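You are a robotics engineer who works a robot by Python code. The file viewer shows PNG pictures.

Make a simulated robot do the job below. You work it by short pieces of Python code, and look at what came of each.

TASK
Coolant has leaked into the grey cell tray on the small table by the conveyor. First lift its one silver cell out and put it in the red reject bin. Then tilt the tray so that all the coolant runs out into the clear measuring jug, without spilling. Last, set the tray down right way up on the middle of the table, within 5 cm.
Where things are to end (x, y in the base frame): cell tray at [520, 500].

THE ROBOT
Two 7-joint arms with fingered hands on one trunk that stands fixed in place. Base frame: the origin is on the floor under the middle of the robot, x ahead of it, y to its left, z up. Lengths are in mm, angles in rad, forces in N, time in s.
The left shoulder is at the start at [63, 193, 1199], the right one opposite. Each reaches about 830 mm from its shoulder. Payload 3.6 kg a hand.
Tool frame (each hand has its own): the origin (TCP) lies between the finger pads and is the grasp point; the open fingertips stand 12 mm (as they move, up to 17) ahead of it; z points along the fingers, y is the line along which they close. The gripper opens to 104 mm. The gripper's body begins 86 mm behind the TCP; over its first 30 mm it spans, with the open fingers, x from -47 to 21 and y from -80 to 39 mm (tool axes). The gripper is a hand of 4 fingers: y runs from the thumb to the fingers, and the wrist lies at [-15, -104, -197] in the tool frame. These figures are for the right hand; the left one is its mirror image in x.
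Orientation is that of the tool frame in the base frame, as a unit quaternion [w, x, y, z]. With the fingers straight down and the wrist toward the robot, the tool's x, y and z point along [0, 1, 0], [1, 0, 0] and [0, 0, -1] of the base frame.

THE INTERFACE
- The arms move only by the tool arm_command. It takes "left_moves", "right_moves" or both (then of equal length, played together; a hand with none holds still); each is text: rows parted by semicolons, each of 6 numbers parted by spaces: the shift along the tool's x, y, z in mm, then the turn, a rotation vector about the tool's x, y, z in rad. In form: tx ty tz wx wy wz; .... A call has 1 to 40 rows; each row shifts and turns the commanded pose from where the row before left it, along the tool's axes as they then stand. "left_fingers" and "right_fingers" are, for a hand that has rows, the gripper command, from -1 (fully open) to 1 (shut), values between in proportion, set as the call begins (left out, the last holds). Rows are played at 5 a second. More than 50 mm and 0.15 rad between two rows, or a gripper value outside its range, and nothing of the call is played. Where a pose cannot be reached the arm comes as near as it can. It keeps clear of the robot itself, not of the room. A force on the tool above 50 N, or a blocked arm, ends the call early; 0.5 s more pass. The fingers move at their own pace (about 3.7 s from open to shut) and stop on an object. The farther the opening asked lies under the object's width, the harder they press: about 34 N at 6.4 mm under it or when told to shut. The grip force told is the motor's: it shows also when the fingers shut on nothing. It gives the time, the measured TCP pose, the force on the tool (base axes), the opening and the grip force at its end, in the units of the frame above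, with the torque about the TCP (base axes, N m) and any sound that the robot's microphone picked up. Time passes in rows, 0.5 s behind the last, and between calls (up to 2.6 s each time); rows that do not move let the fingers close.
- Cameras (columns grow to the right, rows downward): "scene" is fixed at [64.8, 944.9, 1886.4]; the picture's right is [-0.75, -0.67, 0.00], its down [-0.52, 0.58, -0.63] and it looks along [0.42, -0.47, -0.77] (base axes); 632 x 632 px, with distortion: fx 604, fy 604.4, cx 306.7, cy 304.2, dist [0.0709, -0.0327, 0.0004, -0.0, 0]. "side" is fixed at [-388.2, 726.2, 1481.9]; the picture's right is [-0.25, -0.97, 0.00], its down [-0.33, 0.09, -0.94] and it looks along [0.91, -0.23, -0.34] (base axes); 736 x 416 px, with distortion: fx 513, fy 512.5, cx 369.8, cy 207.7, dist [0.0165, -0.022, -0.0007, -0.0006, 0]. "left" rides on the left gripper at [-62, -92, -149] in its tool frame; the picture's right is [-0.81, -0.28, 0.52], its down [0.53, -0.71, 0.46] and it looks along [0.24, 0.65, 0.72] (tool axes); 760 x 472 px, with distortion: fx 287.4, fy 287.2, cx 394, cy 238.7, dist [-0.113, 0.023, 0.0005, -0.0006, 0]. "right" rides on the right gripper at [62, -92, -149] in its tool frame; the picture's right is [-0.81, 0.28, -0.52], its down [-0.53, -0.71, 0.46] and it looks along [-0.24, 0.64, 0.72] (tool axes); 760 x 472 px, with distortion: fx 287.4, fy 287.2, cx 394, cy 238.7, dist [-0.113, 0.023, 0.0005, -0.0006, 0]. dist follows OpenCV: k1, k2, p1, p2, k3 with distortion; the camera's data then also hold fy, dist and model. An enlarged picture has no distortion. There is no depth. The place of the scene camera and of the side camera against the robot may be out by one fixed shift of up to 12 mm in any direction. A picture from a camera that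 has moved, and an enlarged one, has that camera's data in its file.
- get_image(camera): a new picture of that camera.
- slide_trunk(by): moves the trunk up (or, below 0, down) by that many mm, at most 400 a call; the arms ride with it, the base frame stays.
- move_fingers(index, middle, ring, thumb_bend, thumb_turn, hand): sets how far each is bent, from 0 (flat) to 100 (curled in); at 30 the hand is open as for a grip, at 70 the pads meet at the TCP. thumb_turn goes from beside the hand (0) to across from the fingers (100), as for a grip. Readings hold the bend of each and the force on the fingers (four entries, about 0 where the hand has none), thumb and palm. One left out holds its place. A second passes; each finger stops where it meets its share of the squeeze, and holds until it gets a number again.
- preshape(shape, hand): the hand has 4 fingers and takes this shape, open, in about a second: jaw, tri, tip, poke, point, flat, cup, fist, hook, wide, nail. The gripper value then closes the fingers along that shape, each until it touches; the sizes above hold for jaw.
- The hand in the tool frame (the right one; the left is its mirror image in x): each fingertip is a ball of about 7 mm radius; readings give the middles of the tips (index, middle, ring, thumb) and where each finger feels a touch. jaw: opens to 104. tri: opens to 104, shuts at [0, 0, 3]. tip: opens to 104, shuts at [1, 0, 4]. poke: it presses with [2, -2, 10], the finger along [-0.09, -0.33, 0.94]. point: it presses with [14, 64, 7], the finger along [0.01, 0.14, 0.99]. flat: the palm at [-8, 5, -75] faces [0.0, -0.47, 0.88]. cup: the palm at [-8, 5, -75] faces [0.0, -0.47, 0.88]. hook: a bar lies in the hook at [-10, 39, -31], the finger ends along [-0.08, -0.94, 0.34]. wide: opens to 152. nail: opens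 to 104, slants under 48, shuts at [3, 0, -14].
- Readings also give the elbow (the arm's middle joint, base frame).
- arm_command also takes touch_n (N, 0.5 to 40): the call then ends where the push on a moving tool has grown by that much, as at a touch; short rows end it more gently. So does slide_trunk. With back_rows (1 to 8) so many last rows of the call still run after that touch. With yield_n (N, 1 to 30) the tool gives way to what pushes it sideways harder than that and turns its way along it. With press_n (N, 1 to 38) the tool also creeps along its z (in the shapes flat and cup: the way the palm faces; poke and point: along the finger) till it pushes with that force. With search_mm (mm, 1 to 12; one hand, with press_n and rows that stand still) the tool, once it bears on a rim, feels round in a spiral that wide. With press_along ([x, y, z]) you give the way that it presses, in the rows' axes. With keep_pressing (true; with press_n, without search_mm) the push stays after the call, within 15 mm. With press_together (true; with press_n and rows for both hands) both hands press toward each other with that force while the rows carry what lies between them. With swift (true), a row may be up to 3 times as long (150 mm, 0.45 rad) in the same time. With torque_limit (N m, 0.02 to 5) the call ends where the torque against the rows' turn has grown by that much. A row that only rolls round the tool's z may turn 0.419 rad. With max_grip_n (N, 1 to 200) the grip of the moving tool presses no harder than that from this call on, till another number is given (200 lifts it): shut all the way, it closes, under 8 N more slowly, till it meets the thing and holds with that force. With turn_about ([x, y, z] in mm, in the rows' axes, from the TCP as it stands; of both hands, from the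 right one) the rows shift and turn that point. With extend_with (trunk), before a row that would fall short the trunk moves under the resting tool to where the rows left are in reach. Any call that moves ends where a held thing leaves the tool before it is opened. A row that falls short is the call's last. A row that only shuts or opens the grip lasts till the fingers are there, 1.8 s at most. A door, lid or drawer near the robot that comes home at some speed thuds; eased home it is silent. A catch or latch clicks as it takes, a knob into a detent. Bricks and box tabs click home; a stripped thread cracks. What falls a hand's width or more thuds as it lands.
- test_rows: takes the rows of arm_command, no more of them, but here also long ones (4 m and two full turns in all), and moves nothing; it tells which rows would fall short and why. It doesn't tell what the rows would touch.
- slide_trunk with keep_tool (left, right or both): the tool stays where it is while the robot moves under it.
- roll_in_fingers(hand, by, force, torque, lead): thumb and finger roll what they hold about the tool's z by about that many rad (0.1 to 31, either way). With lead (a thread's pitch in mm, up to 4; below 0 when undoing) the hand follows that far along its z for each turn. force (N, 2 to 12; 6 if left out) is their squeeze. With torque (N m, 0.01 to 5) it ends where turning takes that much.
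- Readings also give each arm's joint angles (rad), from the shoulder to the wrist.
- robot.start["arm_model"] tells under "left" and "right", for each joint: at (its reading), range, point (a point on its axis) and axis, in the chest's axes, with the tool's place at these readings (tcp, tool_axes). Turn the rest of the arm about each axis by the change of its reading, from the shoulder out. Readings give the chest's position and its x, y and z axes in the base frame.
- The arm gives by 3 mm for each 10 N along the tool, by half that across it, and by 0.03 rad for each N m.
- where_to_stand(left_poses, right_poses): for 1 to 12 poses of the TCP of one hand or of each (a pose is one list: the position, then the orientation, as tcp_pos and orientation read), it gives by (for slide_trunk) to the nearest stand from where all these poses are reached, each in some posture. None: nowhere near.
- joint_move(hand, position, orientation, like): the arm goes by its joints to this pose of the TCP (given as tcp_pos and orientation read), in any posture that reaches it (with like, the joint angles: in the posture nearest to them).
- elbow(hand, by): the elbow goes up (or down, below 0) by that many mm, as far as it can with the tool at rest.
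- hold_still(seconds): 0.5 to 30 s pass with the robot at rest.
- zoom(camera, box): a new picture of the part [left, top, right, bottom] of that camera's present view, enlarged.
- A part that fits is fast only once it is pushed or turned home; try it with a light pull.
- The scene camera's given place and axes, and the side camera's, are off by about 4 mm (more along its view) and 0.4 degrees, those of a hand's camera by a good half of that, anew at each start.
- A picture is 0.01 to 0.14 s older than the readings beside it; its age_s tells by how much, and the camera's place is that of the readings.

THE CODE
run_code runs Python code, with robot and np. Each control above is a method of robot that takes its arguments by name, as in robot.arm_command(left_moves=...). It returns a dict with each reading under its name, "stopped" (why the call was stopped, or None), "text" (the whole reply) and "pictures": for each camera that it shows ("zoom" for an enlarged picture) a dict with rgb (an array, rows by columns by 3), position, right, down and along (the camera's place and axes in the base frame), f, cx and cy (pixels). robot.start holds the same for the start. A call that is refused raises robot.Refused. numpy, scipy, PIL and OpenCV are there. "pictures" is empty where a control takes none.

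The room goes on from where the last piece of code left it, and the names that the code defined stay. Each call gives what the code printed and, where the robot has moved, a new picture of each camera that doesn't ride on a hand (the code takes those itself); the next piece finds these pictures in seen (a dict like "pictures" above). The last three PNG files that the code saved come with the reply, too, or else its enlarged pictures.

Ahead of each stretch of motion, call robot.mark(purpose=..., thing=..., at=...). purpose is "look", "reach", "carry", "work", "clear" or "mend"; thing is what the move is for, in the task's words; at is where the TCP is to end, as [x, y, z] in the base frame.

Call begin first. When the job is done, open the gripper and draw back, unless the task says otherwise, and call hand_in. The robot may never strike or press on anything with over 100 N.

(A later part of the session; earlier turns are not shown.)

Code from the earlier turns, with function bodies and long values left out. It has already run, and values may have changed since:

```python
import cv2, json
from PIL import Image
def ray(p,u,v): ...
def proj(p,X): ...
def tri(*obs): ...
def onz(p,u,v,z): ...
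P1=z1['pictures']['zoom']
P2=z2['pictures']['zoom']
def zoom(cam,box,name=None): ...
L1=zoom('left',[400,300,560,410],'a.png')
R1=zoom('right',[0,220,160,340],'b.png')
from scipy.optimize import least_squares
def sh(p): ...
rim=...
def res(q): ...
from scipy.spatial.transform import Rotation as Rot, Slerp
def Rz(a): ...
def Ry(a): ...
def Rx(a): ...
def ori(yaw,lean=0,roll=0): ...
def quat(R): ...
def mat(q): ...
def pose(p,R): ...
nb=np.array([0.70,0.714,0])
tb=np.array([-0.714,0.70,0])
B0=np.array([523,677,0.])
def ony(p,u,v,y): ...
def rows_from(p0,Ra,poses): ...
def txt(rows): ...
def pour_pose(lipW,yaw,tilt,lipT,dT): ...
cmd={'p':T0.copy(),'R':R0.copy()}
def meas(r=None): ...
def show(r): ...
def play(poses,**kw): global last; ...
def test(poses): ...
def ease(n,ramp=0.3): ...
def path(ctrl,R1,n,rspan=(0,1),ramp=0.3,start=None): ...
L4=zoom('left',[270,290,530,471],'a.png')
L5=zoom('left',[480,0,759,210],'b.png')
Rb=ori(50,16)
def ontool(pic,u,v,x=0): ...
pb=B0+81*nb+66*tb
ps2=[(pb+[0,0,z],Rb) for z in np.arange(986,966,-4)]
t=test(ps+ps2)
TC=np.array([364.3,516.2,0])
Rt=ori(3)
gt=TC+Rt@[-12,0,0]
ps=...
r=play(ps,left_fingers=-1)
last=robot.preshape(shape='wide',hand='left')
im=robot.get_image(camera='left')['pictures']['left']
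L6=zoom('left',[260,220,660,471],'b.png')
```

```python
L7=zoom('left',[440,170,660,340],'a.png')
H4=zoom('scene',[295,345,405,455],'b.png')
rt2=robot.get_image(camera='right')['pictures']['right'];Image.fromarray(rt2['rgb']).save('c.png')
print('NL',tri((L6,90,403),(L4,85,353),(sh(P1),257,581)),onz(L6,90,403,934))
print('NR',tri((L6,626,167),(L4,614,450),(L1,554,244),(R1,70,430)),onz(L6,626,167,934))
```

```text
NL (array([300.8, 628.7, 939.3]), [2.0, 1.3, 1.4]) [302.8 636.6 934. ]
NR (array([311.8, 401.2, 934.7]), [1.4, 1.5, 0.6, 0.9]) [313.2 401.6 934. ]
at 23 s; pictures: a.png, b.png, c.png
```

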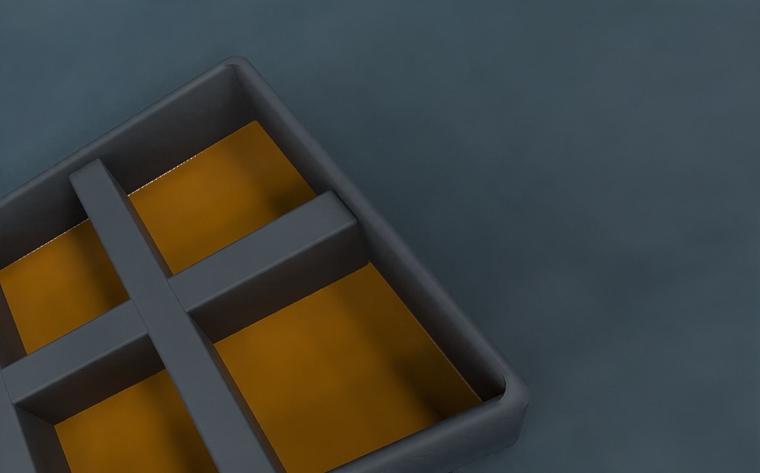

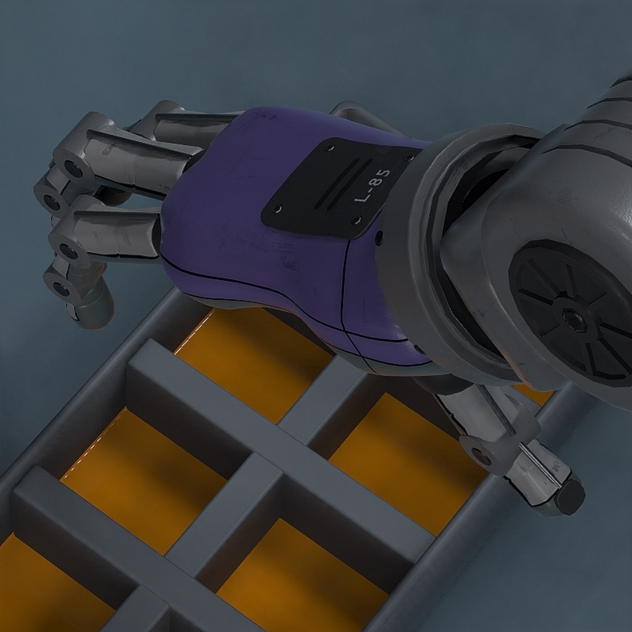

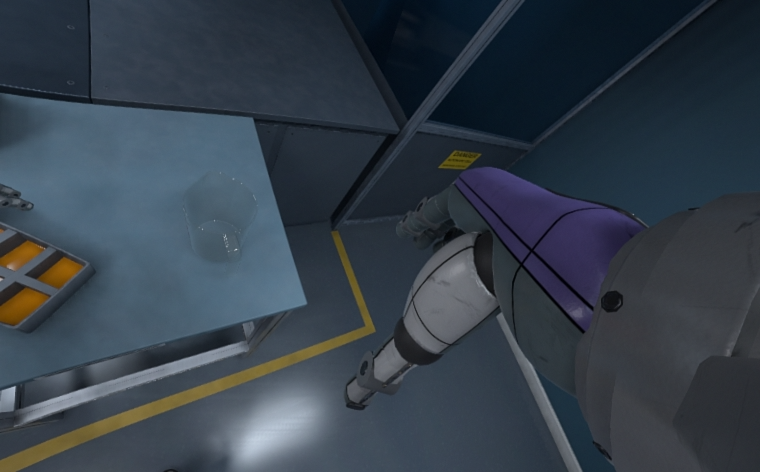

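```python
print('FR',tri((L7,240,55),(L4,586,38),(L1,420,33),(R1,400,166)))
TC=np.array([364.8,517,0])
gt=TC+Rt@[-13,2,0]+[-1,-1,0]
r=play(path([gt+[0,0,914]],Rt,5))
if not r['stopped'] and max(r['left_finger forces'])<1:
    r=play([(cmd['p'],Rt)]*5,left_fingers=1,max_grip_n=30)
im=robot.get_image(camera='left')['pictures']['left'];Image.fromarray(im['rgb']).save('a.png')
H4=zoom('scene',[265,345,425,505],'b.png');P2b=zoom('side',[290,280,470,410],'c.png')
```

```text
FR (array([429. , 405.7, 935.4]), [0.9, 1.1, 0.7, 0.6])
t 24.2 stopped None | pos [366.2 501.1 916. ] err [-0.3 -2.   2. ] rot err [-0.003  0.003  0.007]
left_tcp_pos: [366.2, 501.1, 916.0]
left_orientation: [0.0, 0.686, 0.728, -0.002]
left_force: [-1.0, -0.5, 3.9]
left_moment: [0.0, 0.17, 0.0]
left_grip_width: 152.0
left_gripper_force: 0.0
left_shape: wide
left_bend: [14.0, 16.0, 13.0, 0.0, 100.0]
left_finger forces: [0.0, 0.0, 0.0, 0.1, 3.6, 0.0]
left_fingertips: [[-5.7, 82.5, -14.9], [10.9, 83.5, -13.4], [26.3, 84.3, -16.9], [0.2, -84.4, -15.7]]
left_touch: [-, -, -, [1.3, -57.9, -24.0]]
left_joint angles: [1.176, 1.918, -1.272, 1.948, 1.473, -0.375, 0.25]
left_elbow: [16.8, 496.0, 1262.5]
left joints allow a turn about the tool's z of: [0.0, 0.0]
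trunk travel left (down, up): [-430.0, 106.0]
chest position: [45.3, -0.7, 1208.2]
at 24 s; pictures: scene, side, a.png, b.png, c.png
```

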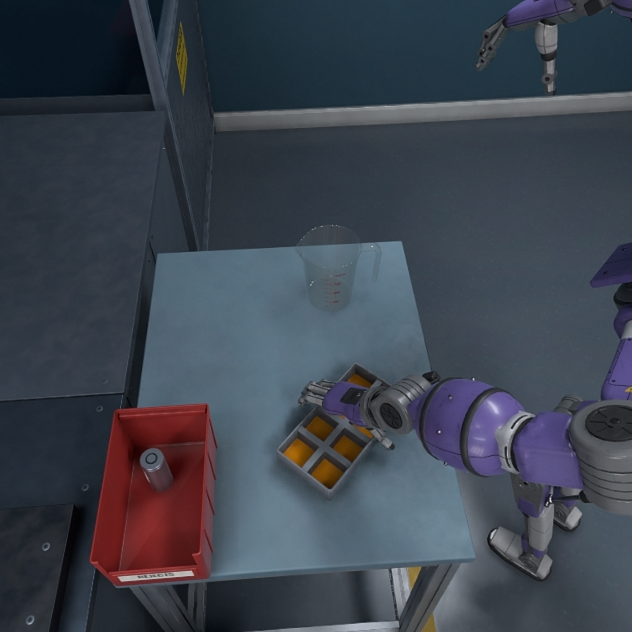

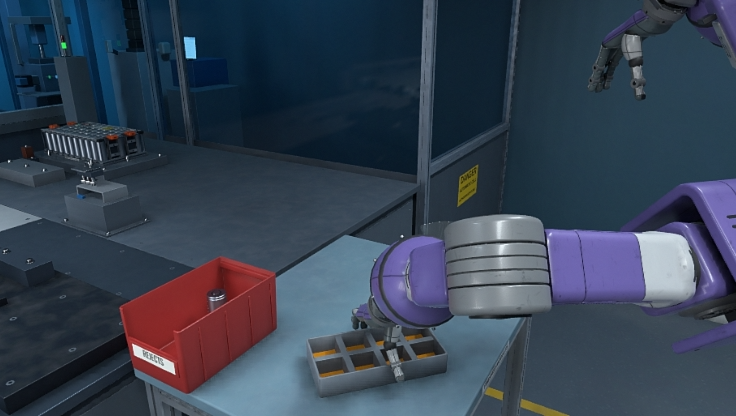

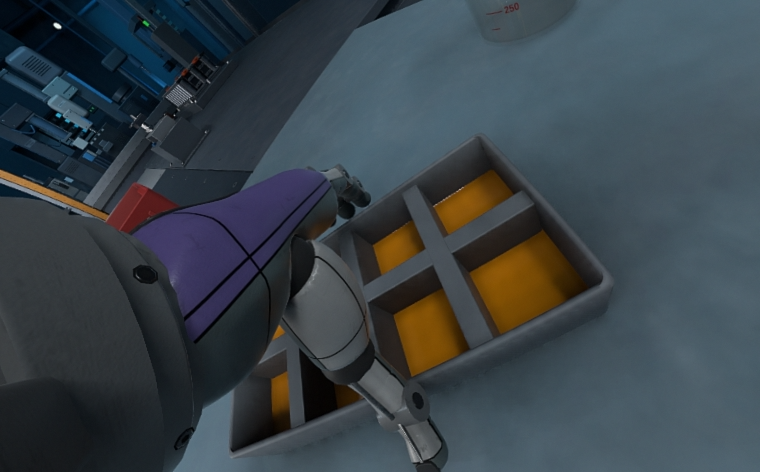

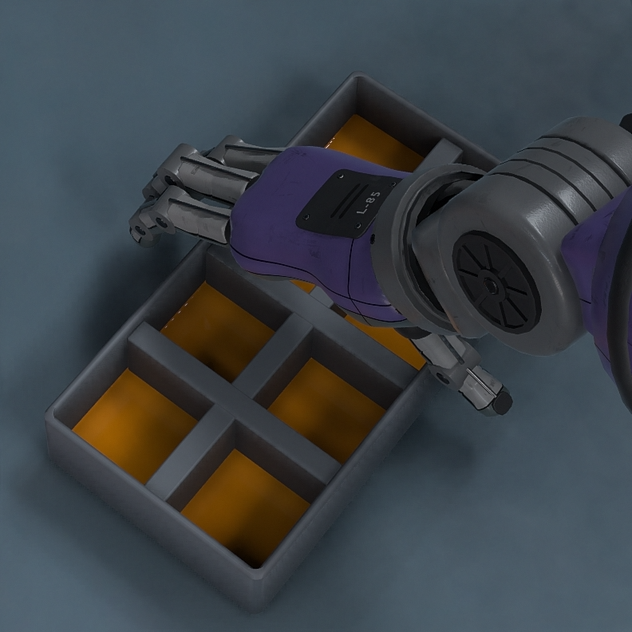

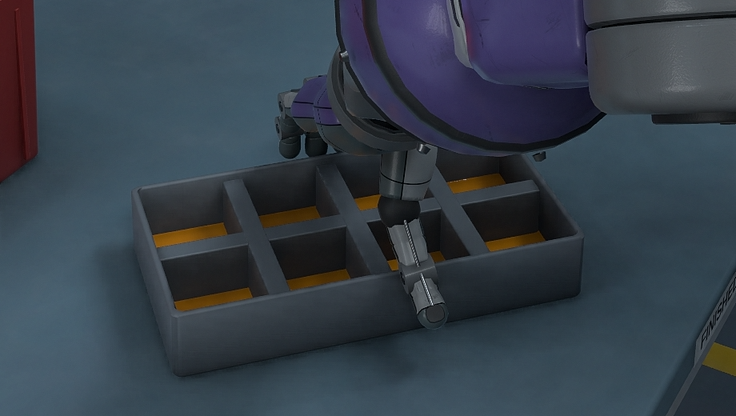

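```python
gp=cmd['p']+[-4.5,0,5.0]
r=play([(gp,Rt)]*6,left_fingers=1,max_grip_n=30)
im=robot.get_image(camera='left')['pictures']['left'];Image.fromarray(im['rgb']).save('a.png')
L8=zoom('left',[320,340,520,471],'b.png');P2b=zoom('side',[290,280,470,410],'c.png')
```

```text
t 25.9 stopped None | pos [361.1 502.  919.1] err [-0.9 -1.1  0.1] rot err [-0.004 -0.002  0.006]
left_tcp_pos: [361.1, 502.0, 919.1]
left_orientation: [0.002, 0.686, 0.727, -0.001]
left_force: [0.1, 0.1, 0.5]
left_mean force: [0.79, 0.08, 0.59]
left_moment: [-0.02, 0.03, 0.0]
left_grip_width: 134.4
left_gripper_force: 29.7
left_shape: wide
left_bend: [24.0, 27.0, 25.0, 0.0, 100.0]
left_finger forces: [0.0, 1.9, 0.0, 0.1, 1.6, 0.0]
left_fingertips: [[-6.6, 70.3, -6.7], [10.4, 65.7, 0.4], [26.4, 67.8, -5.5], [0.5, -76.4, -8.9]]
left_touch: [-, [10.6, 59.5, 0.3], -, [2.4, -57.6, -21.2]]
left_joint angles: [1.176, 1.941, -1.278, 1.963, 1.487, -0.365, 0.239]
left_elbow: [9.0, 493.1, 1265.8]
left joints allow a turn about the tool's z of: [0.0, 0.0]
trunk travel left (down, up): [-430.0, 106.0]
chest position: [45.7, -0.5, 1208.2]
at 26 s; pictures: scene, side, a.png, b.png, c.png
```

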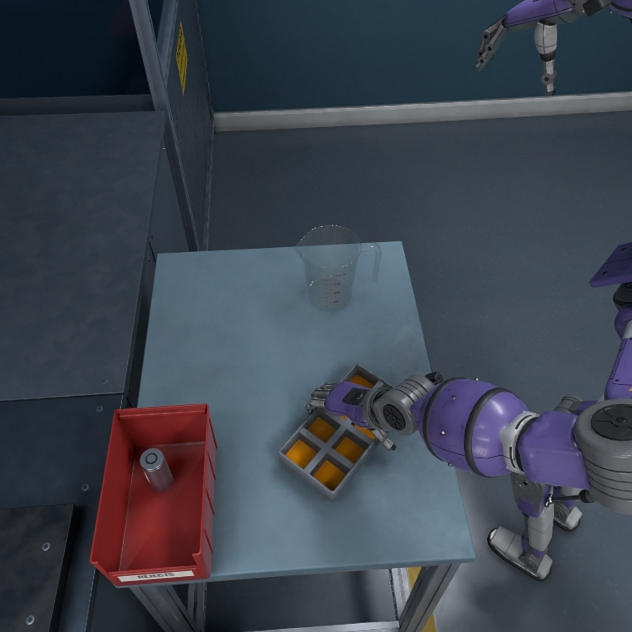

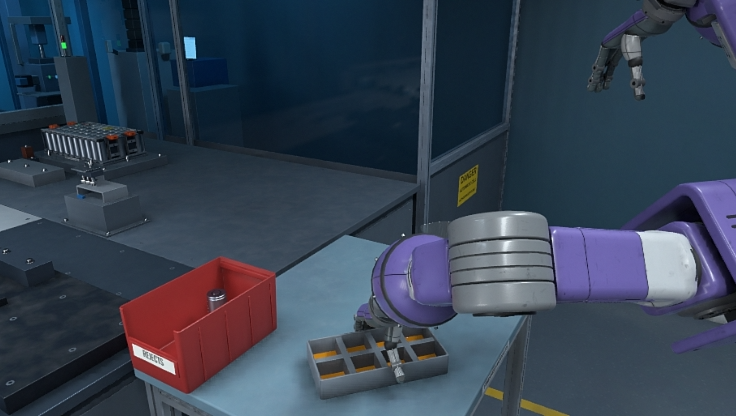

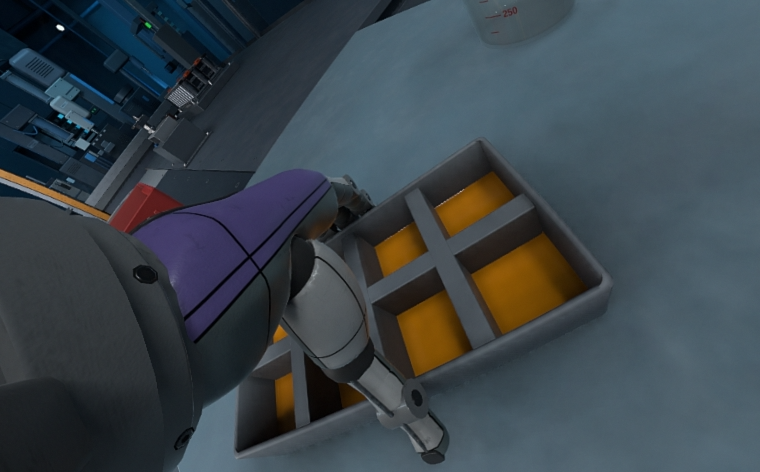

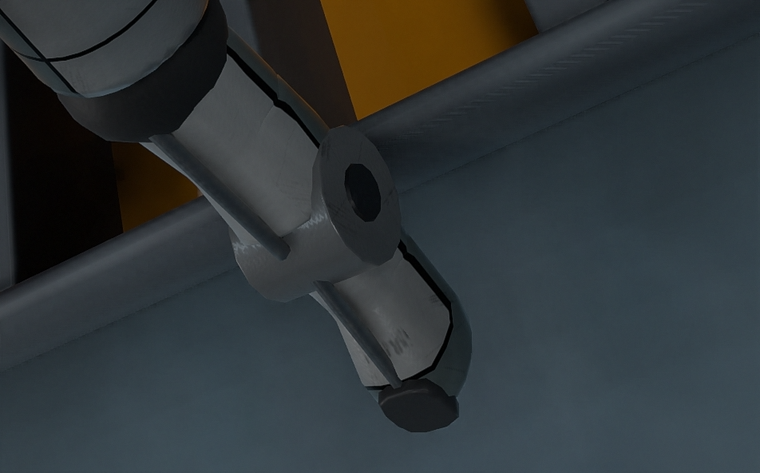

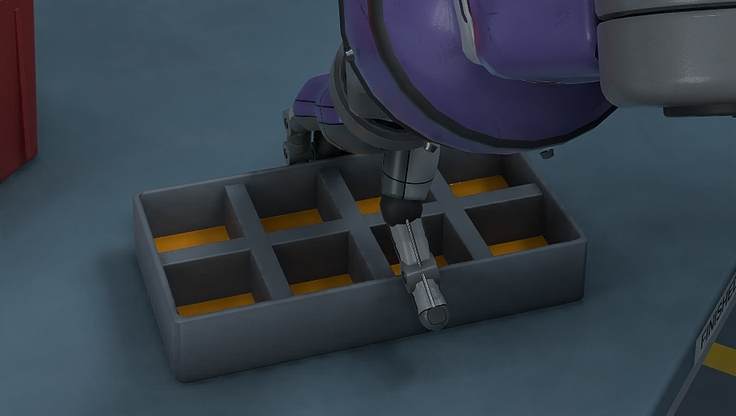

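```python
last=robot.hold_still(seconds=0.5);show(last)
L8=zoom('left',[320,340,520,471],'b.png');L9=zoom('left',[290,150,430,250],'a.png')
```

```text
t 26.5 stopped None | pos [362.4 500.8 921.6] err [ 0.4 -2.3  2.6] rot err [-0.003 -0.009  0.003]
left_tcp_pos: [362.4, 500.8, 921.6]
left_orientation: [0.004, 0.687, 0.726, 0.002]
left_force: [0.0, 0.4, 4.3]
left_mean force: [0.78, 0.41, 2.68]
left_moment: [-0.06, -0.4, -0.11]
left_grip_width: 120.9
left_gripper_force: 30.2
left_shape: wide
left_bend: [30.0, 29.0, 28.0, 3.0, 98.0]
left_finger forces: [14.4, 11.8, 0.5, 0.0, 26.3, 0.0]
left_fingertips: [[-6.0, 61.8, -1.0], [11.2, 60.3, 1.9], [26.9, 62.6, -2.7], [-0.9, -69.0, -3.8]]
left_touch: [[-6.7, 57.1, -17.6], [11.4, 57.2, 2.0], [26.8, 56.8, -2.5], [-1.5, -61.2, -18.7]]
left_joint angles: [1.178, 1.943, -1.278, 1.963, 1.496, -0.358, 0.229]
left_elbow: [13.3, 492.0, 1267.5]
trunk travel left (down, up): [-430.0, 106.0]
chest position: [45.4, -0.6, 1208.2]
at 26 s; pictures: scene, side, b.png, a.png
```

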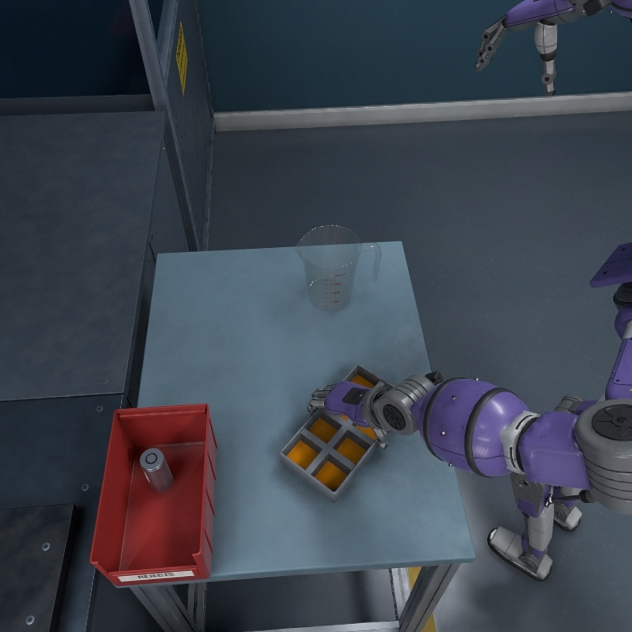

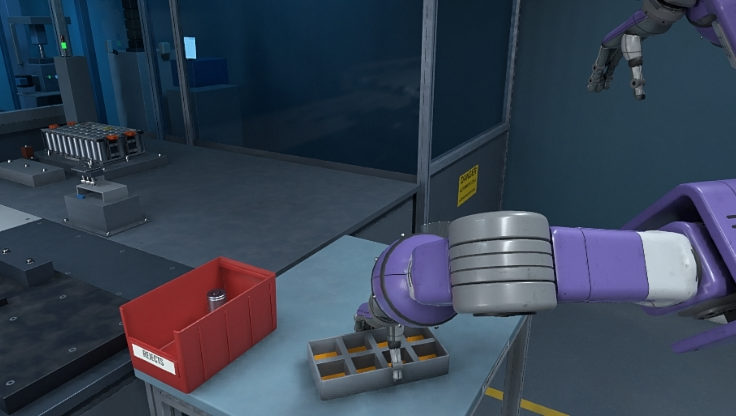

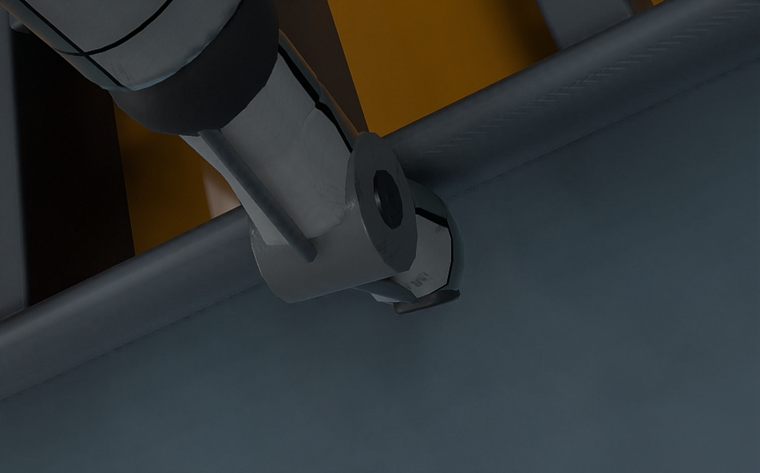

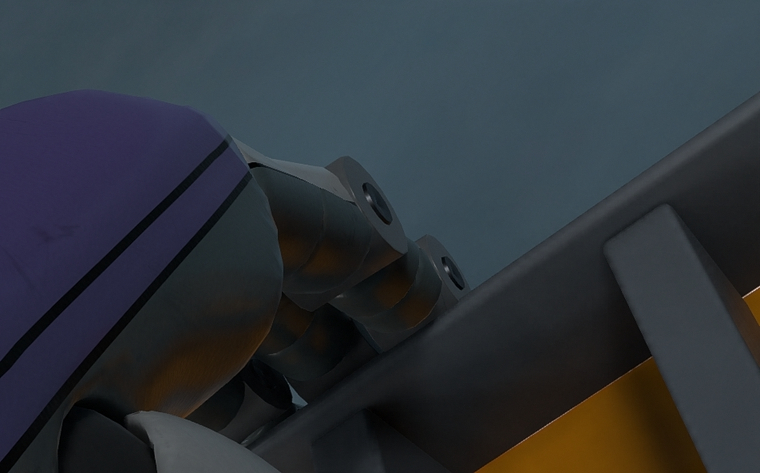

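```python
G0=robot.get_image(camera='left')['pictures']['left'];G0pose=meas()
Z0=zoom('left',[420,120,660,340]);Z0b=zoom('left',[200,360,360,471])
robot.mark(purpose='carry',thing='grey cell tray',at=[598,400,1080])
ps=path([cmd['p']+[0,0,55]],Rt,6)
r=play(ps+[ps[-1]]*2)
G1=robot.get_image(camera='left')['pictures']['left'];G1pose=meas()
Z1=zoom('left',[420,120,660,340]);Z1b=zoom('left',[200,360,360,471])
Image.fromarray(np.vstack([np.hstack([Z0['rgb'],Z0b['rgb']]),np.hstack([Z1['rgb'],Z1b['rgb']])])).save('a.png')
Image.fromarray(G1['rgb']).save('b.png');P2b=zoom('side',[290,270,470,400],'c.png')
```

```text
t 28.2 stopped None | pos [363.2 504.  973.9] err [ 1.2  0.9 -0.1] rot err [-0.006 -0.     0.004]
left_tcp_pos: [363.2, 504.0, 973.9]
left_orientation: [0.002, 0.687, 0.727, -0.002]
left_force: [0.4, -1.6, -2.5]
left_mean force: [-0.11, 0.46, -2.0]
left_moment: [-0.05, -0.02, 0.01]
left_grip_width: 114.9
left_gripper_force: 30.8
left_shape: wide
left_bend: [30.0, 29.0, 29.0, 14.0, 96.0]
left_finger forces: [21.4, 14.7, 6.4, 0.1, 44.2, 0.1]
left_fingertips: [[-6.5, 62.9, -0.5], [9.6, 60.2, 3.9], [27.1, 61.6, -1.2], [-1.4, -66.7, -2.1]]
left_touch: [[-7.0, 57.8, -16.9], [9.8, 56.6, 4.0], [27.2, 56.9, -3.1], [-2.1, -60.0, -17.2]]
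left_joint angles: [1.26, 2.014, -1.189, 1.991, 1.66, -0.518, 0.115]
left_elbow: [-8.6, 484.4, 1279.4]
left joints allow a turn about the tool's z of: [0.0, 0.0]
trunk travel left (down, up): [-430.0, 106.0]
chest position: [46.0, -0.2, 1207.8]
at 28 s; pictures: scene, side, a.png, b.png, c.png
```

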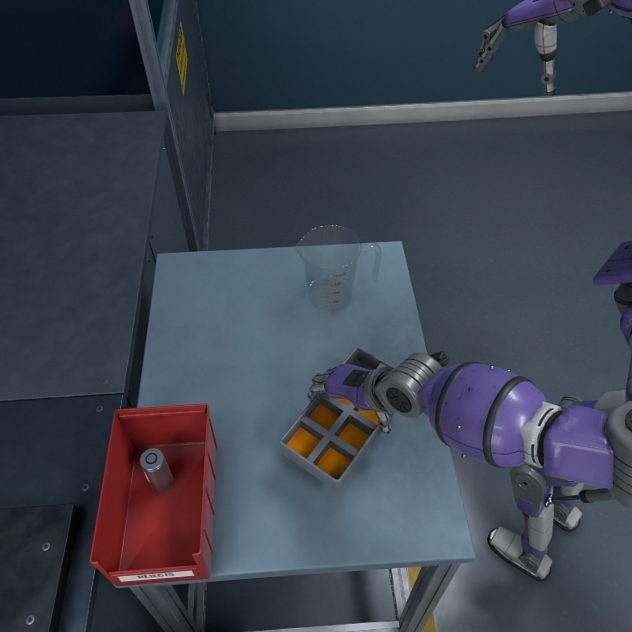

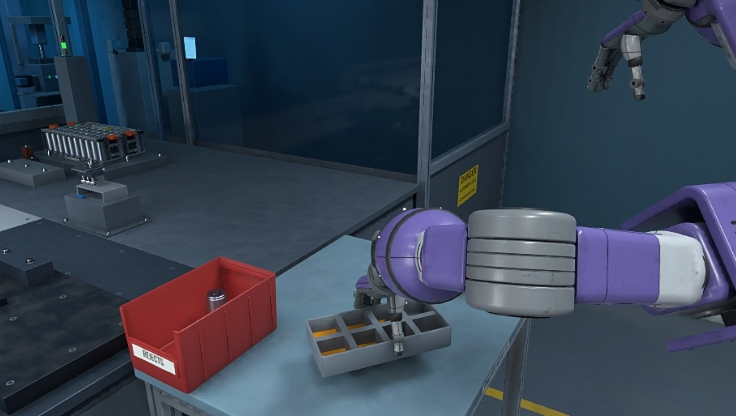

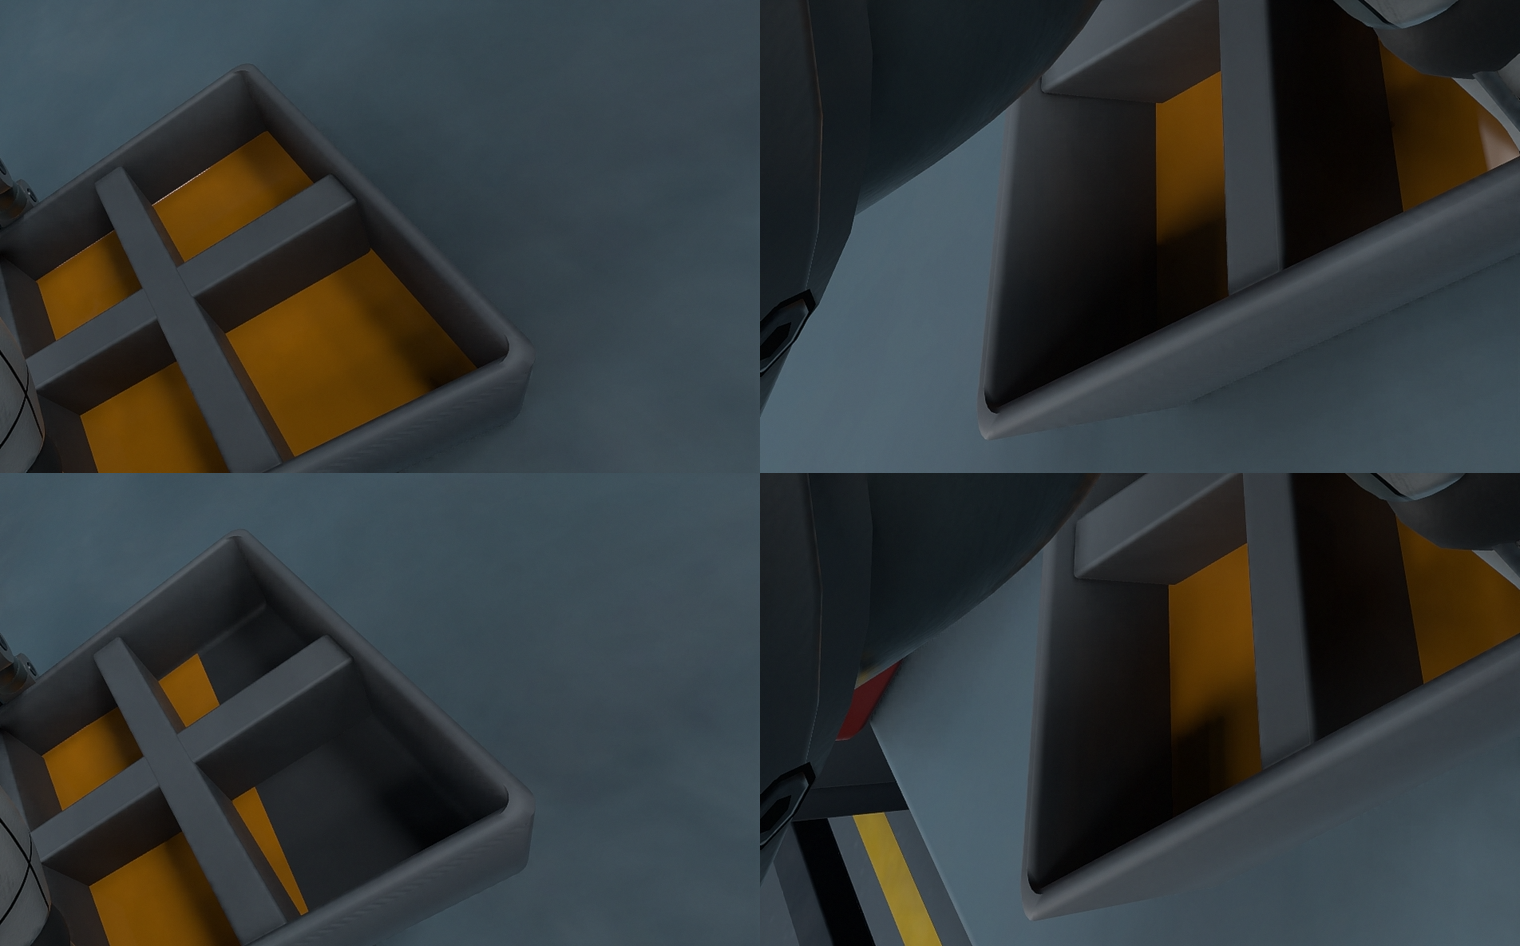

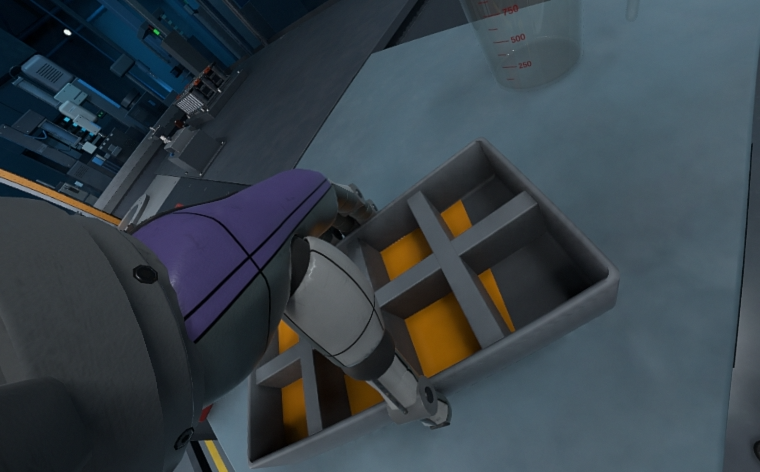

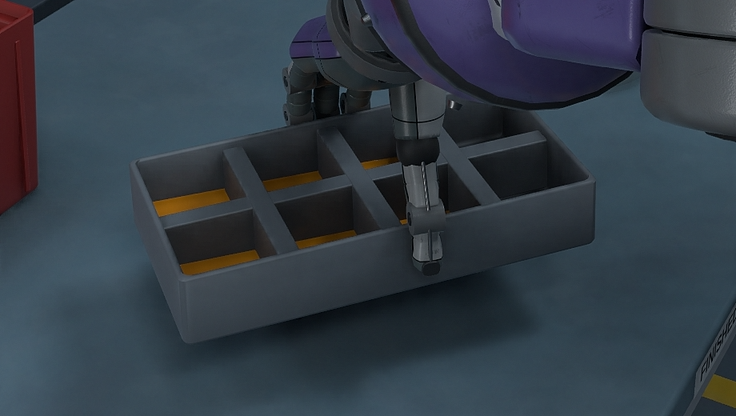

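```python
print([onz(Z0,247,65,935.3),onz(Z0,532,349,935.3),onz(Z0b,223,436,935.3)])
Lh,Wh,Ht=114.5,58.2,38
CP={'FR':[-Lh,Wh,0],'NR':[-Lh,-Wh,0],'NL':[Lh,-Wh,0],'FL':[Lh,Wh,0],'NLb':[Lh,-Wh,Ht-1],'NRb':[-Lh,-Wh,Ht-1],'FRb':[-Lh,Wh,Ht-1],'FLb':[Lh,Wh,Ht-1]}
def fit_tray(obs,pR):
    p,R=pR
    def res(q):
        Q=Rot.from_rotvec(q[3:]).as_matrix();out=[]
        for pic,n,uv,w in obs:
            X=p+R@(q[:3]+Q@np.array(CP[n]));o,d=ray(pic,*uv);out+=list(w*np.cross(X-o,d))
        return out
    s=least_squares(res,[13,0,-15,0,0,0],x_scale=[1,1,1,.01,.01,.01])
    print('tray in tool',s.x[:3].round(1),np.degrees(s.x[3:]).round(1),'res',np.linalg.norm(s.fun.reshape(-1,3),axis=1).round(1))
    return s.x[:3],Rot.from_rotvec(s.x[3:]).as_matrix()
fit_tray([(Z0,'FR',(247,65),1),(Z0,'NR',(532,349),1),(Z0b,'NL',(223,436),1)],G0pose)
fit_tray([(Z1,'FR',(240,57),1),(Z1,'NR',(533,322),1),(Z1b,'NL',(268,443),1)],G1pose)
q=sh(P2b)
tT,RT=fit_tray([(Z1,'FR',(240,57),1),(Z1,'NR',(533,322),1),(Z1b,'NL',(268,443),1),(q,'FL',(130,162),.5),(q,'NL',(181,281),.5),(q,'NR',(595,180),.5),(q,'NLb',(186,343),.5)],G1pose)
lipT=tT+RT@np.array([-Lh+1,Wh-1,0]);print(lipT)
print('side zoom offset check',proj(sh(P2),[[300.8,630,935.3],[311.8,401.2,935.3],[417.5,635,935.3]]))
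# jug rim check in the close view
th=np.linspace(0,2*np.pi,90)
rim2=rim+[(L5,[(205,211),(295,188),(370,155),(430,120),(490,70),(527,20),(300,38),(365,6)])]
def res(q):
    r=[]
    th=np.linspace(0,2*np.pi,1440);C=np.c_[q[0]+q[3]*np.cos(th),q[1]+q[3]*np.sin(th),np.full(len(th),q[2])]
    for p,pts in rim2:
        for u,v in pts:
            o,d=ray(p,u,v);r.append(np.linalg.norm(np.cross(C-o,d),axis=1).min())
    return r
s=least_squares(res,[597,281,1036,59],diff_step=2e-4);print(s.x,np.round(s.fun,1))
```

```text
[array([426.6, 406.1, 935.3]), array([309.4, 399.3, 935.3]), array([295.2, 635.5, 935.3])]
tray in tool [ 15.3  -1.  -16.9] [-1.8  3.  -0.9] res [0. 0. 0.]
tray in tool [ 11.5  -2.5 -13.9] [-1.6  1.2 -2.6] res [0. 0. 0.]
tray in tool [ 13.9  -3.7 -12.9] [ 1.5 -2.  -1.8] res [1.  0.8 1.3 0.9 1.  1.9 0.8]
[-97.7210461   57.04425463 -15.19529894]
side zoom offset check [[190.01551499 314.08202601]
 [603.90154967 232.30475744]
 [148.43736506 185.04723034]]
[ 595.42010388  281.93921164 1039.35780235   59.92437341] [2.1 2.7 1.3 1.2 1.1 0.4 1.1 2.  1.7 1.4 2.3 1.  1.5 1.2 1.4 1.  0.3 0.3
 0.1 1.1 0.6 1.3 1.8 0.6 0.4 0.3 0.2 0.7 0.4 0.3 1.2 1.5 0.1 0.9 0.1 0.9
 2.7 2.9 2.9 1.4 2.  1.7 2.4 3.  3.1 2.6 2.3 2.2 2.1 2.2 0.4 1.4 3. ]
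at 28 s; pictures: none, as the robot has not moved
```

```python
JUG=np.array([596.,282.,1039.])
tT=np.array([13.7,-3.0,-13.0]);RT=Rot.from_rotvec(np.radians([0.5,-2.4,-1.7])).as_matrix()
lipB=np.array([-Lh+1,Wh-1,0]);aa=np.radians(40);dB=np.array([-np.cos(aa),np.sin(aa),0])
th=np.linspace(0,2*np.pi,180);RIM=np.c_[JUG[0]+60*np.cos(th),JUG[1]+60*np.sin(th),np.full(180,JUG[2])]
OBST=np.vstack([RIM,[[644,336,1040],[545,222,1032],[530,207,1028]],[B0+t*tb+[0,0,1020] for t in range(0,230,10)],[B0+t*nb+[0,0,1020] for t in range(0,150,10)]])
def clear(p,R):
    X=((OBST-p)@R-tT)@RT-[0,0,Ht/2]
    return np.linalg.norm(np.maximum(np.abs(X)-[Lh+1,Wh+1,Ht/2],0),axis=1).min()
YAW=-30
def ppose(t):
    Rl=ori(YAW);d=Rl@dB;Rw=Rot.from_rotvec(np.cross([0,0,1.],d)*np.radians(t)).as_matrix()@Rl
    R=Rw@RT.T
    lip=JUG-d*np.interp(t,[0,40,100],[14,12,4])+[0,0,np.interp(t,[0,10,20,45,70,100],[54,50,45,31,20,14])]
    return lip-R@(tT+RT@lipB),R
print([(t,round(clear(*ppose(t)))) for t in range(10,106,10)])
p10,R10=ppose(10);print(p10)
ps=path([cmd['p']+[25,-5,100],p10+[-110,45,14],p10],R10,17,rspan=(0.1,1),ramp=0.35)
print([round(clear(*q)) for q in ps])
t=test(ps+[ppose(t) for t in range(20,106,5)]);print(t)
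if t.startswith('every') and min(clear(*q) for q in ps)>12:
    robot.mark(purpose='carry',thing='grey cell tray',at=[float(x) for x in p10.round()])
    r=play(ps+[ps[-1]]*2)
    G2=robot.get_image(camera='left')['pictures']['left'];Image.fromarray(G2['rgb']).save('a.png')
    Z2=zoom('left',[420,120,660,340]);Z2b=zoom('left',[200,360,360,471])
    RR=zoom('right',[60,110,320,290]);SS=zoom('side',[350,170,520,310])
    Image.fromarray(np.vstack([np.hstack([Z2['rgb'],Z2b['rgb']]),np.hstack([RR['rgb'],cv2.copyMakeBorder(SS['rgb'],0,RR['rgb'].shape[0]-416,0,760-736,0)])])).save('b.png')
    SC=zoom('scene',[230,190,400,360],'c.png')
```

```text
[(10, 17), (20, 17), (30, 17), (40, 16), (50, 17), (60, 17), (70, 18), (80, 19), (90, 21), (100, 25)]
[ 596.49376957  410.01628325 1095.08622101]
[115, 111, 106, 102, 96, 89, 87, 89, 72, 56, 39, 25, 19, 18, 18, 17, 17]
every row is in reach
left fingertips at the last pose, as now bent (base frame): [[662.0, 293.0, 1120.0], [671.0, 296.0, 1134.0], [684.0, 289.0, 1144.0], [573.0, 254.0, 1207.0]]
t 32.1 stopped None | pos [ 598.   410.8 1096.2] err [1.5 0.8 1.1] rot err [ 0.001 -0.002 -0.001]
left_tcp_pos: [598.0, 410.8, 1096.2]
left_orientation: [-0.089, 0.87, 0.483, 0.05]
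left_force: [0.3, -0.2, -2.1]
left_mean force: [0.16, -0.11, -2.26]
left_moment: [0.03, -0.02, -0.05]
left_grip_width: 114.9
left_gripper_force: 29.9
left_shape: wide
left_bend: [30.0, 29.0, 29.0, 15.0, 96.0]
left_finger forces: [21.9, 15.4, 7.6, 0.0, 46.4, 0.0]
left_fingertips: [[-6.5, 62.9, -0.5], [9.6, 60.2, 3.9], [27.1, 61.6, -1.2], [-1.4, -66.7, -2.1]]
left_touch: [[-7.1, 57.8, -16.4], [10.4, 56.8, 4.3], [27.1, 56.9, -2.9], [-2.2, -60.2, -18.2]]
left_joint angles: [1.716, 0.92, -0.628, 1.222, 1.208, -1.581, -0.506]
left_elbow: [265.0, 429.6, 1159.2]
left joints allow a turn about the tool's z of: [0.698, -2.793]
trunk travel left (down, up): [-430.0, 106.0]
chest position: [45.4, -0.2, 1206.7]
at 34 s; pictures: scene, side, a.png, b.png, c.png
```

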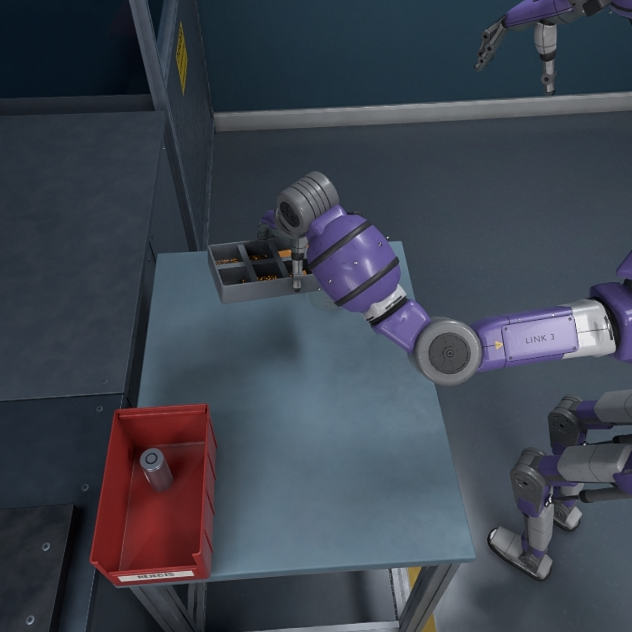

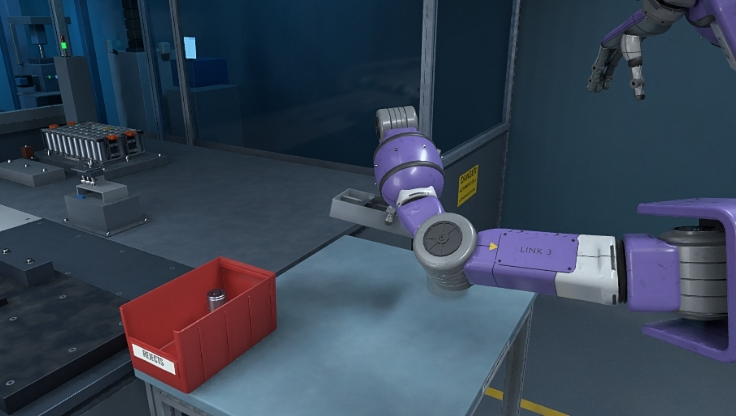

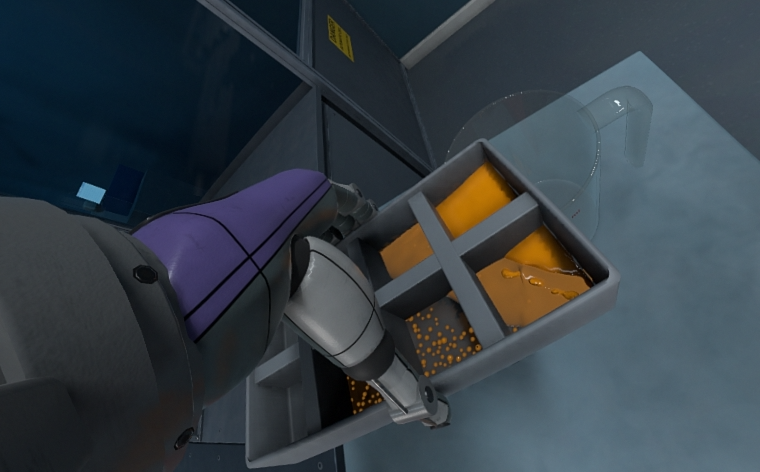

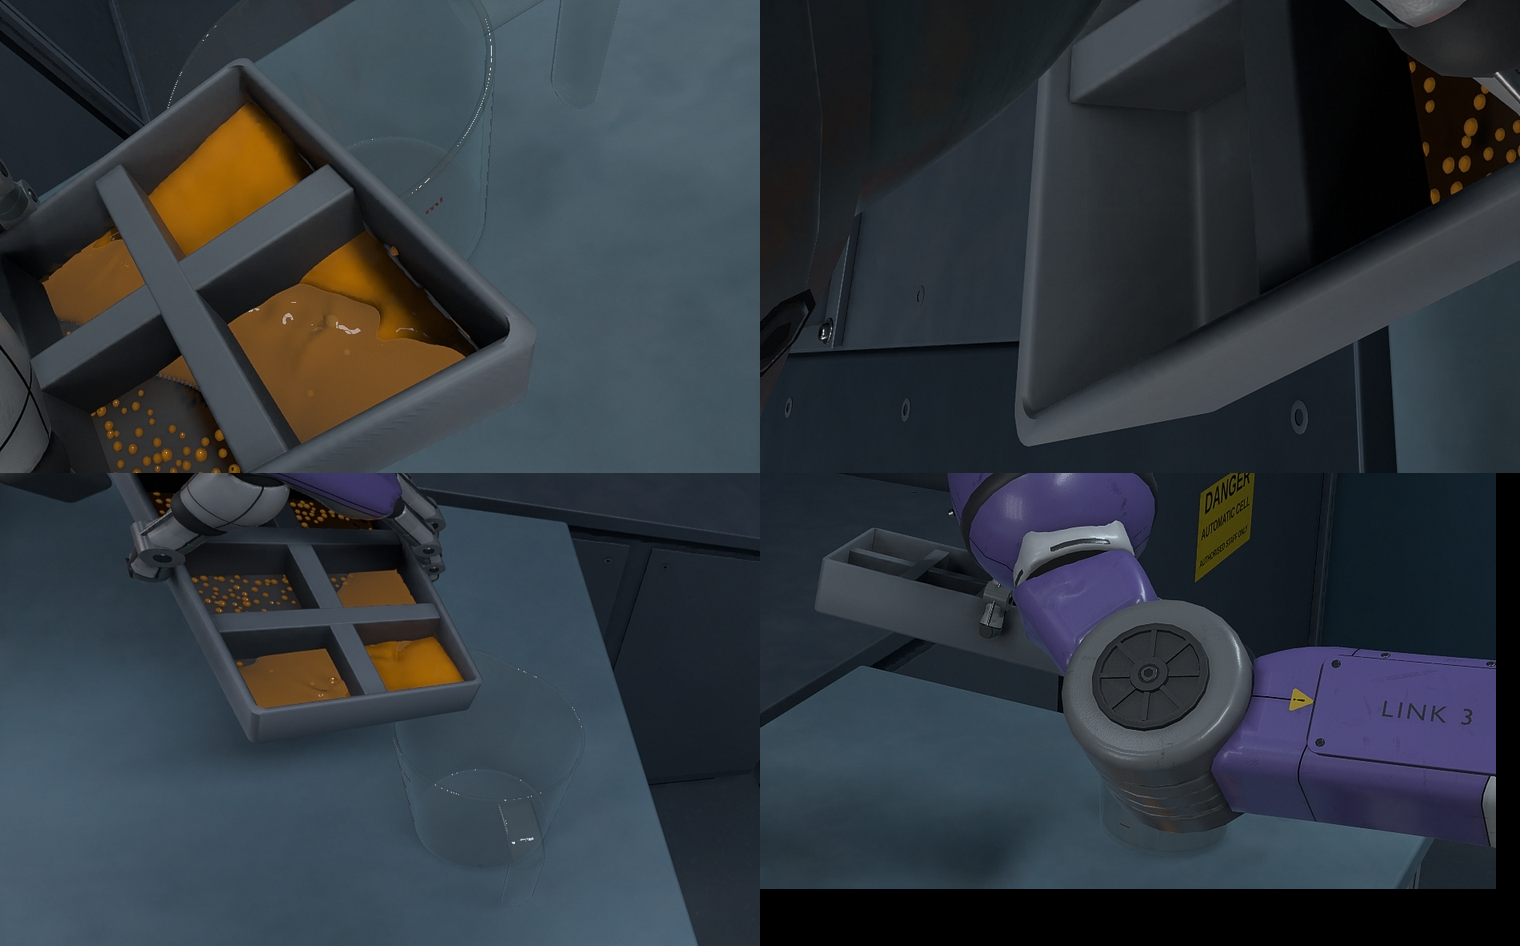

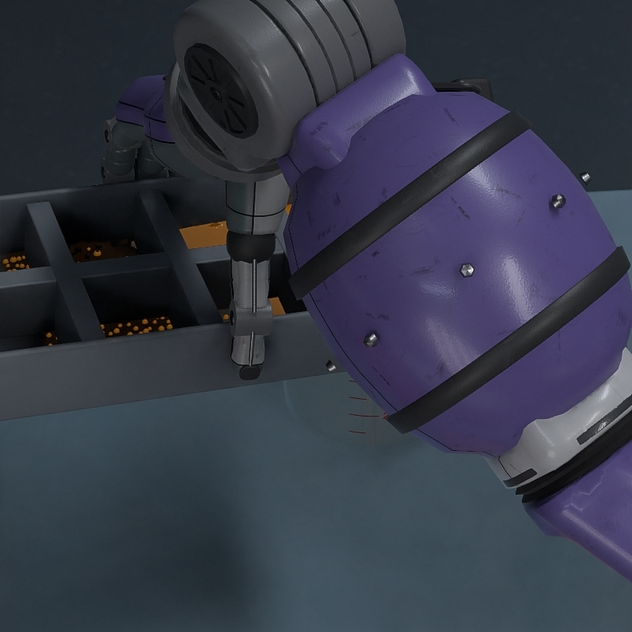

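```python
A1=zoom('left',[420,70,660,240]);A2=zoom('right',[150,160,290,260])
def mark_img(pic,pts,ring=None):
    a=np.ascontiguousarray(np.clip(pic['rgb'].astype(float)*1.5,0,255).astype(np.uint8))
    for u,v in proj(pic,pts): cv2.circle(a,(int(u),int(v)),3,(255,0,0),-1)
    if ring is not None:
        for u,v in proj(pic,ring[::4]): cv2.circle(a,(int(u),int(v)),1,(0,255,0),-1)
    return a
p,R=meas();lipW=p+R@(tT+RT@lipB);print(lipW)
print(tri((Z2,241,59),(RR,481,209)))
Image.fromarray(mark_img(A1,[lipW,JUG],RIM)).save('a.png');Image.fromarray(mark_img(A2,[lipW,JUG],RIM)).save('b.png')
print(test([ppose(t) for t in range(15,111,5)]))
```

```text
[ 595.04418362  296.08878005 1089.97984602]
(array([ 595.4,  295.2, 1085. ]), [1.0, 1.0])
every row is in reach
left fingertips at the last pose, as now bent (base frame): [[663.0, 288.0, 1120.0], [672.0, 289.0, 1134.0], [685.0, 282.0, 1143.0], [575.0, 241.0, 1204.0]]
at 38 s; pictures: scene, side, a.png, b.png
```

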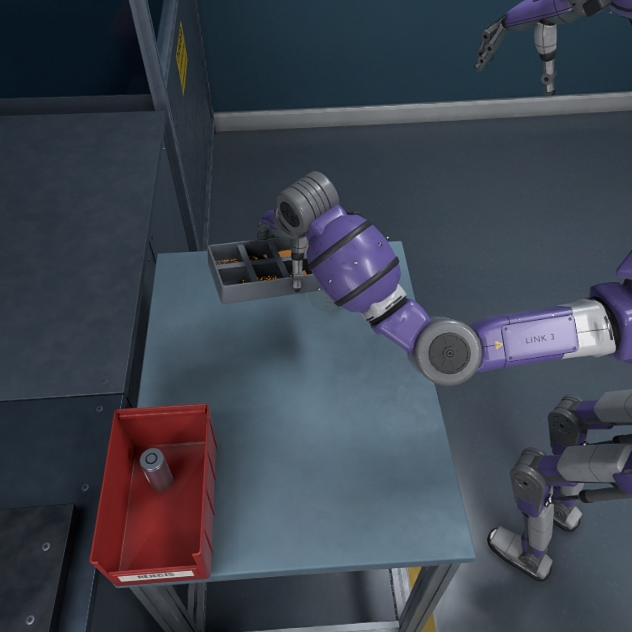

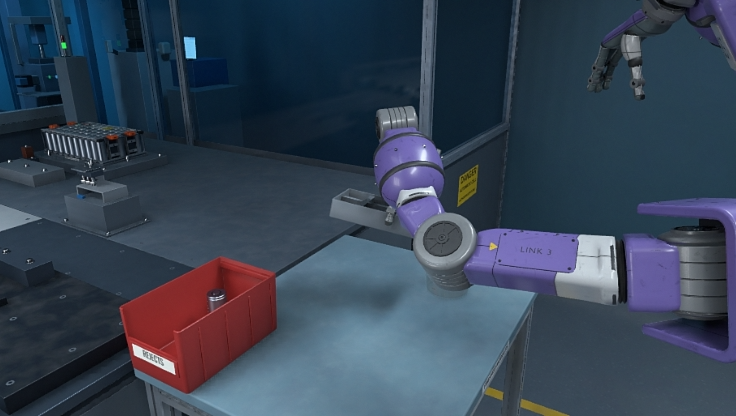

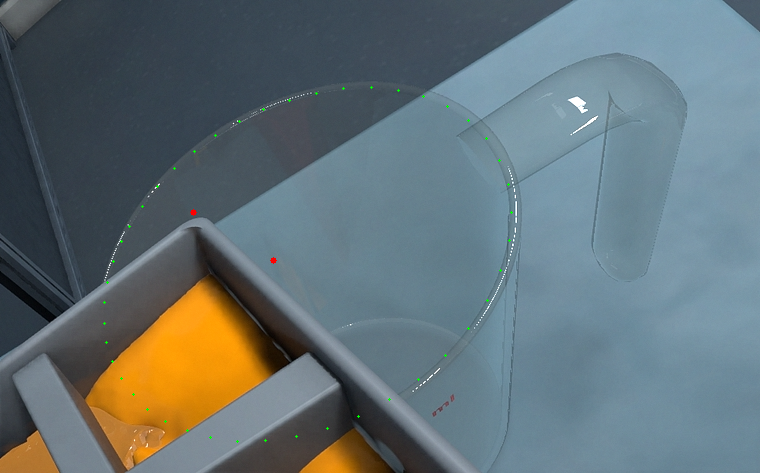

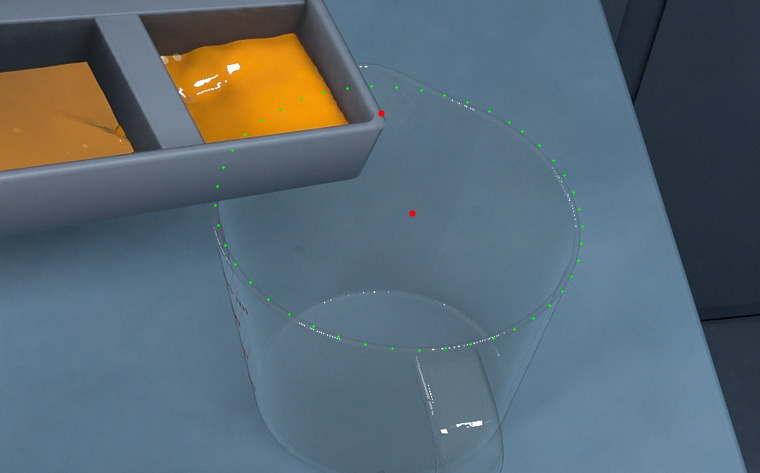

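```python
def views():
    a=zoom('left',[380,60,700,340]);b=zoom('right',[100,110,320,280])
    Image.fromarray(np.clip(np.hstack([a['rgb'],b['rgb']])*1.4,0,255).astype(np.uint8)).save('a.png')
    g=robot.get_image(camera='left')['pictures']['left'];h=robot.get_image(camera='right')['pictures']['right']
    Image.fromarray(np.hstack([g['rgb'],h['rgb']])).save('b.png')
    return a,b
robot.mark(purpose='work',thing='grey cell tray: pour the coolant into the measuring jug',at=[float(x) for x in ppose(100)[0].round()])
ts=np.r_[11,12.5,14,15.5,17,np.arange(18,32.1,0.7)]
r=play([ppose(t) for t in ts])
va,vb=views()
```

```text
t 43.5 stopped None | pos [ 600.4  401.  1125.6] err [1.9 2.4 0.5] rot err [-0.001  0.006  0.003]
left_tcp_pos: [600.4, 401.0, 1125.6]
left_orientation: [-0.268, 0.838, 0.463, 0.107]
left_force: [0.4, 0.6, -3.0]
left_moment: [0.03, 0.01, -0.01]
left_grip_width: 114.9
left_gripper_force: 29.7
left_shape: wide
left_bend: [30.0, 29.0, 29.0, 15.0, 96.0]
left_finger forces: [22.0, 15.4, 7.6, 0.0, 46.3, 0.0]
left_fingertips: [[-6.5, 62.9, -0.5], [9.6, 60.2, 3.9], [27.1, 61.6, -1.2], [-1.4, -66.7, -2.1]]
left_touch: [[-6.3, 58.1, -15.8], [9.9, 57.0, 3.7], [26.9, 57.2, -2.6], [-2.6, -59.6, -17.6]]
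left_joint angles: [1.868, 0.817, -0.822, 1.299, 0.925, -1.751, -0.482]
left_elbow: [292.3, 406.6, 1182.8]
left joints allow a turn about the tool's z of: [0.873, -1.396]
trunk travel left (down, up): [-430.0, 106.0]
chest position: [45.5, -0.2, 1206.7]
at 45 s; pictures: scene, side, a.png, b.png
```

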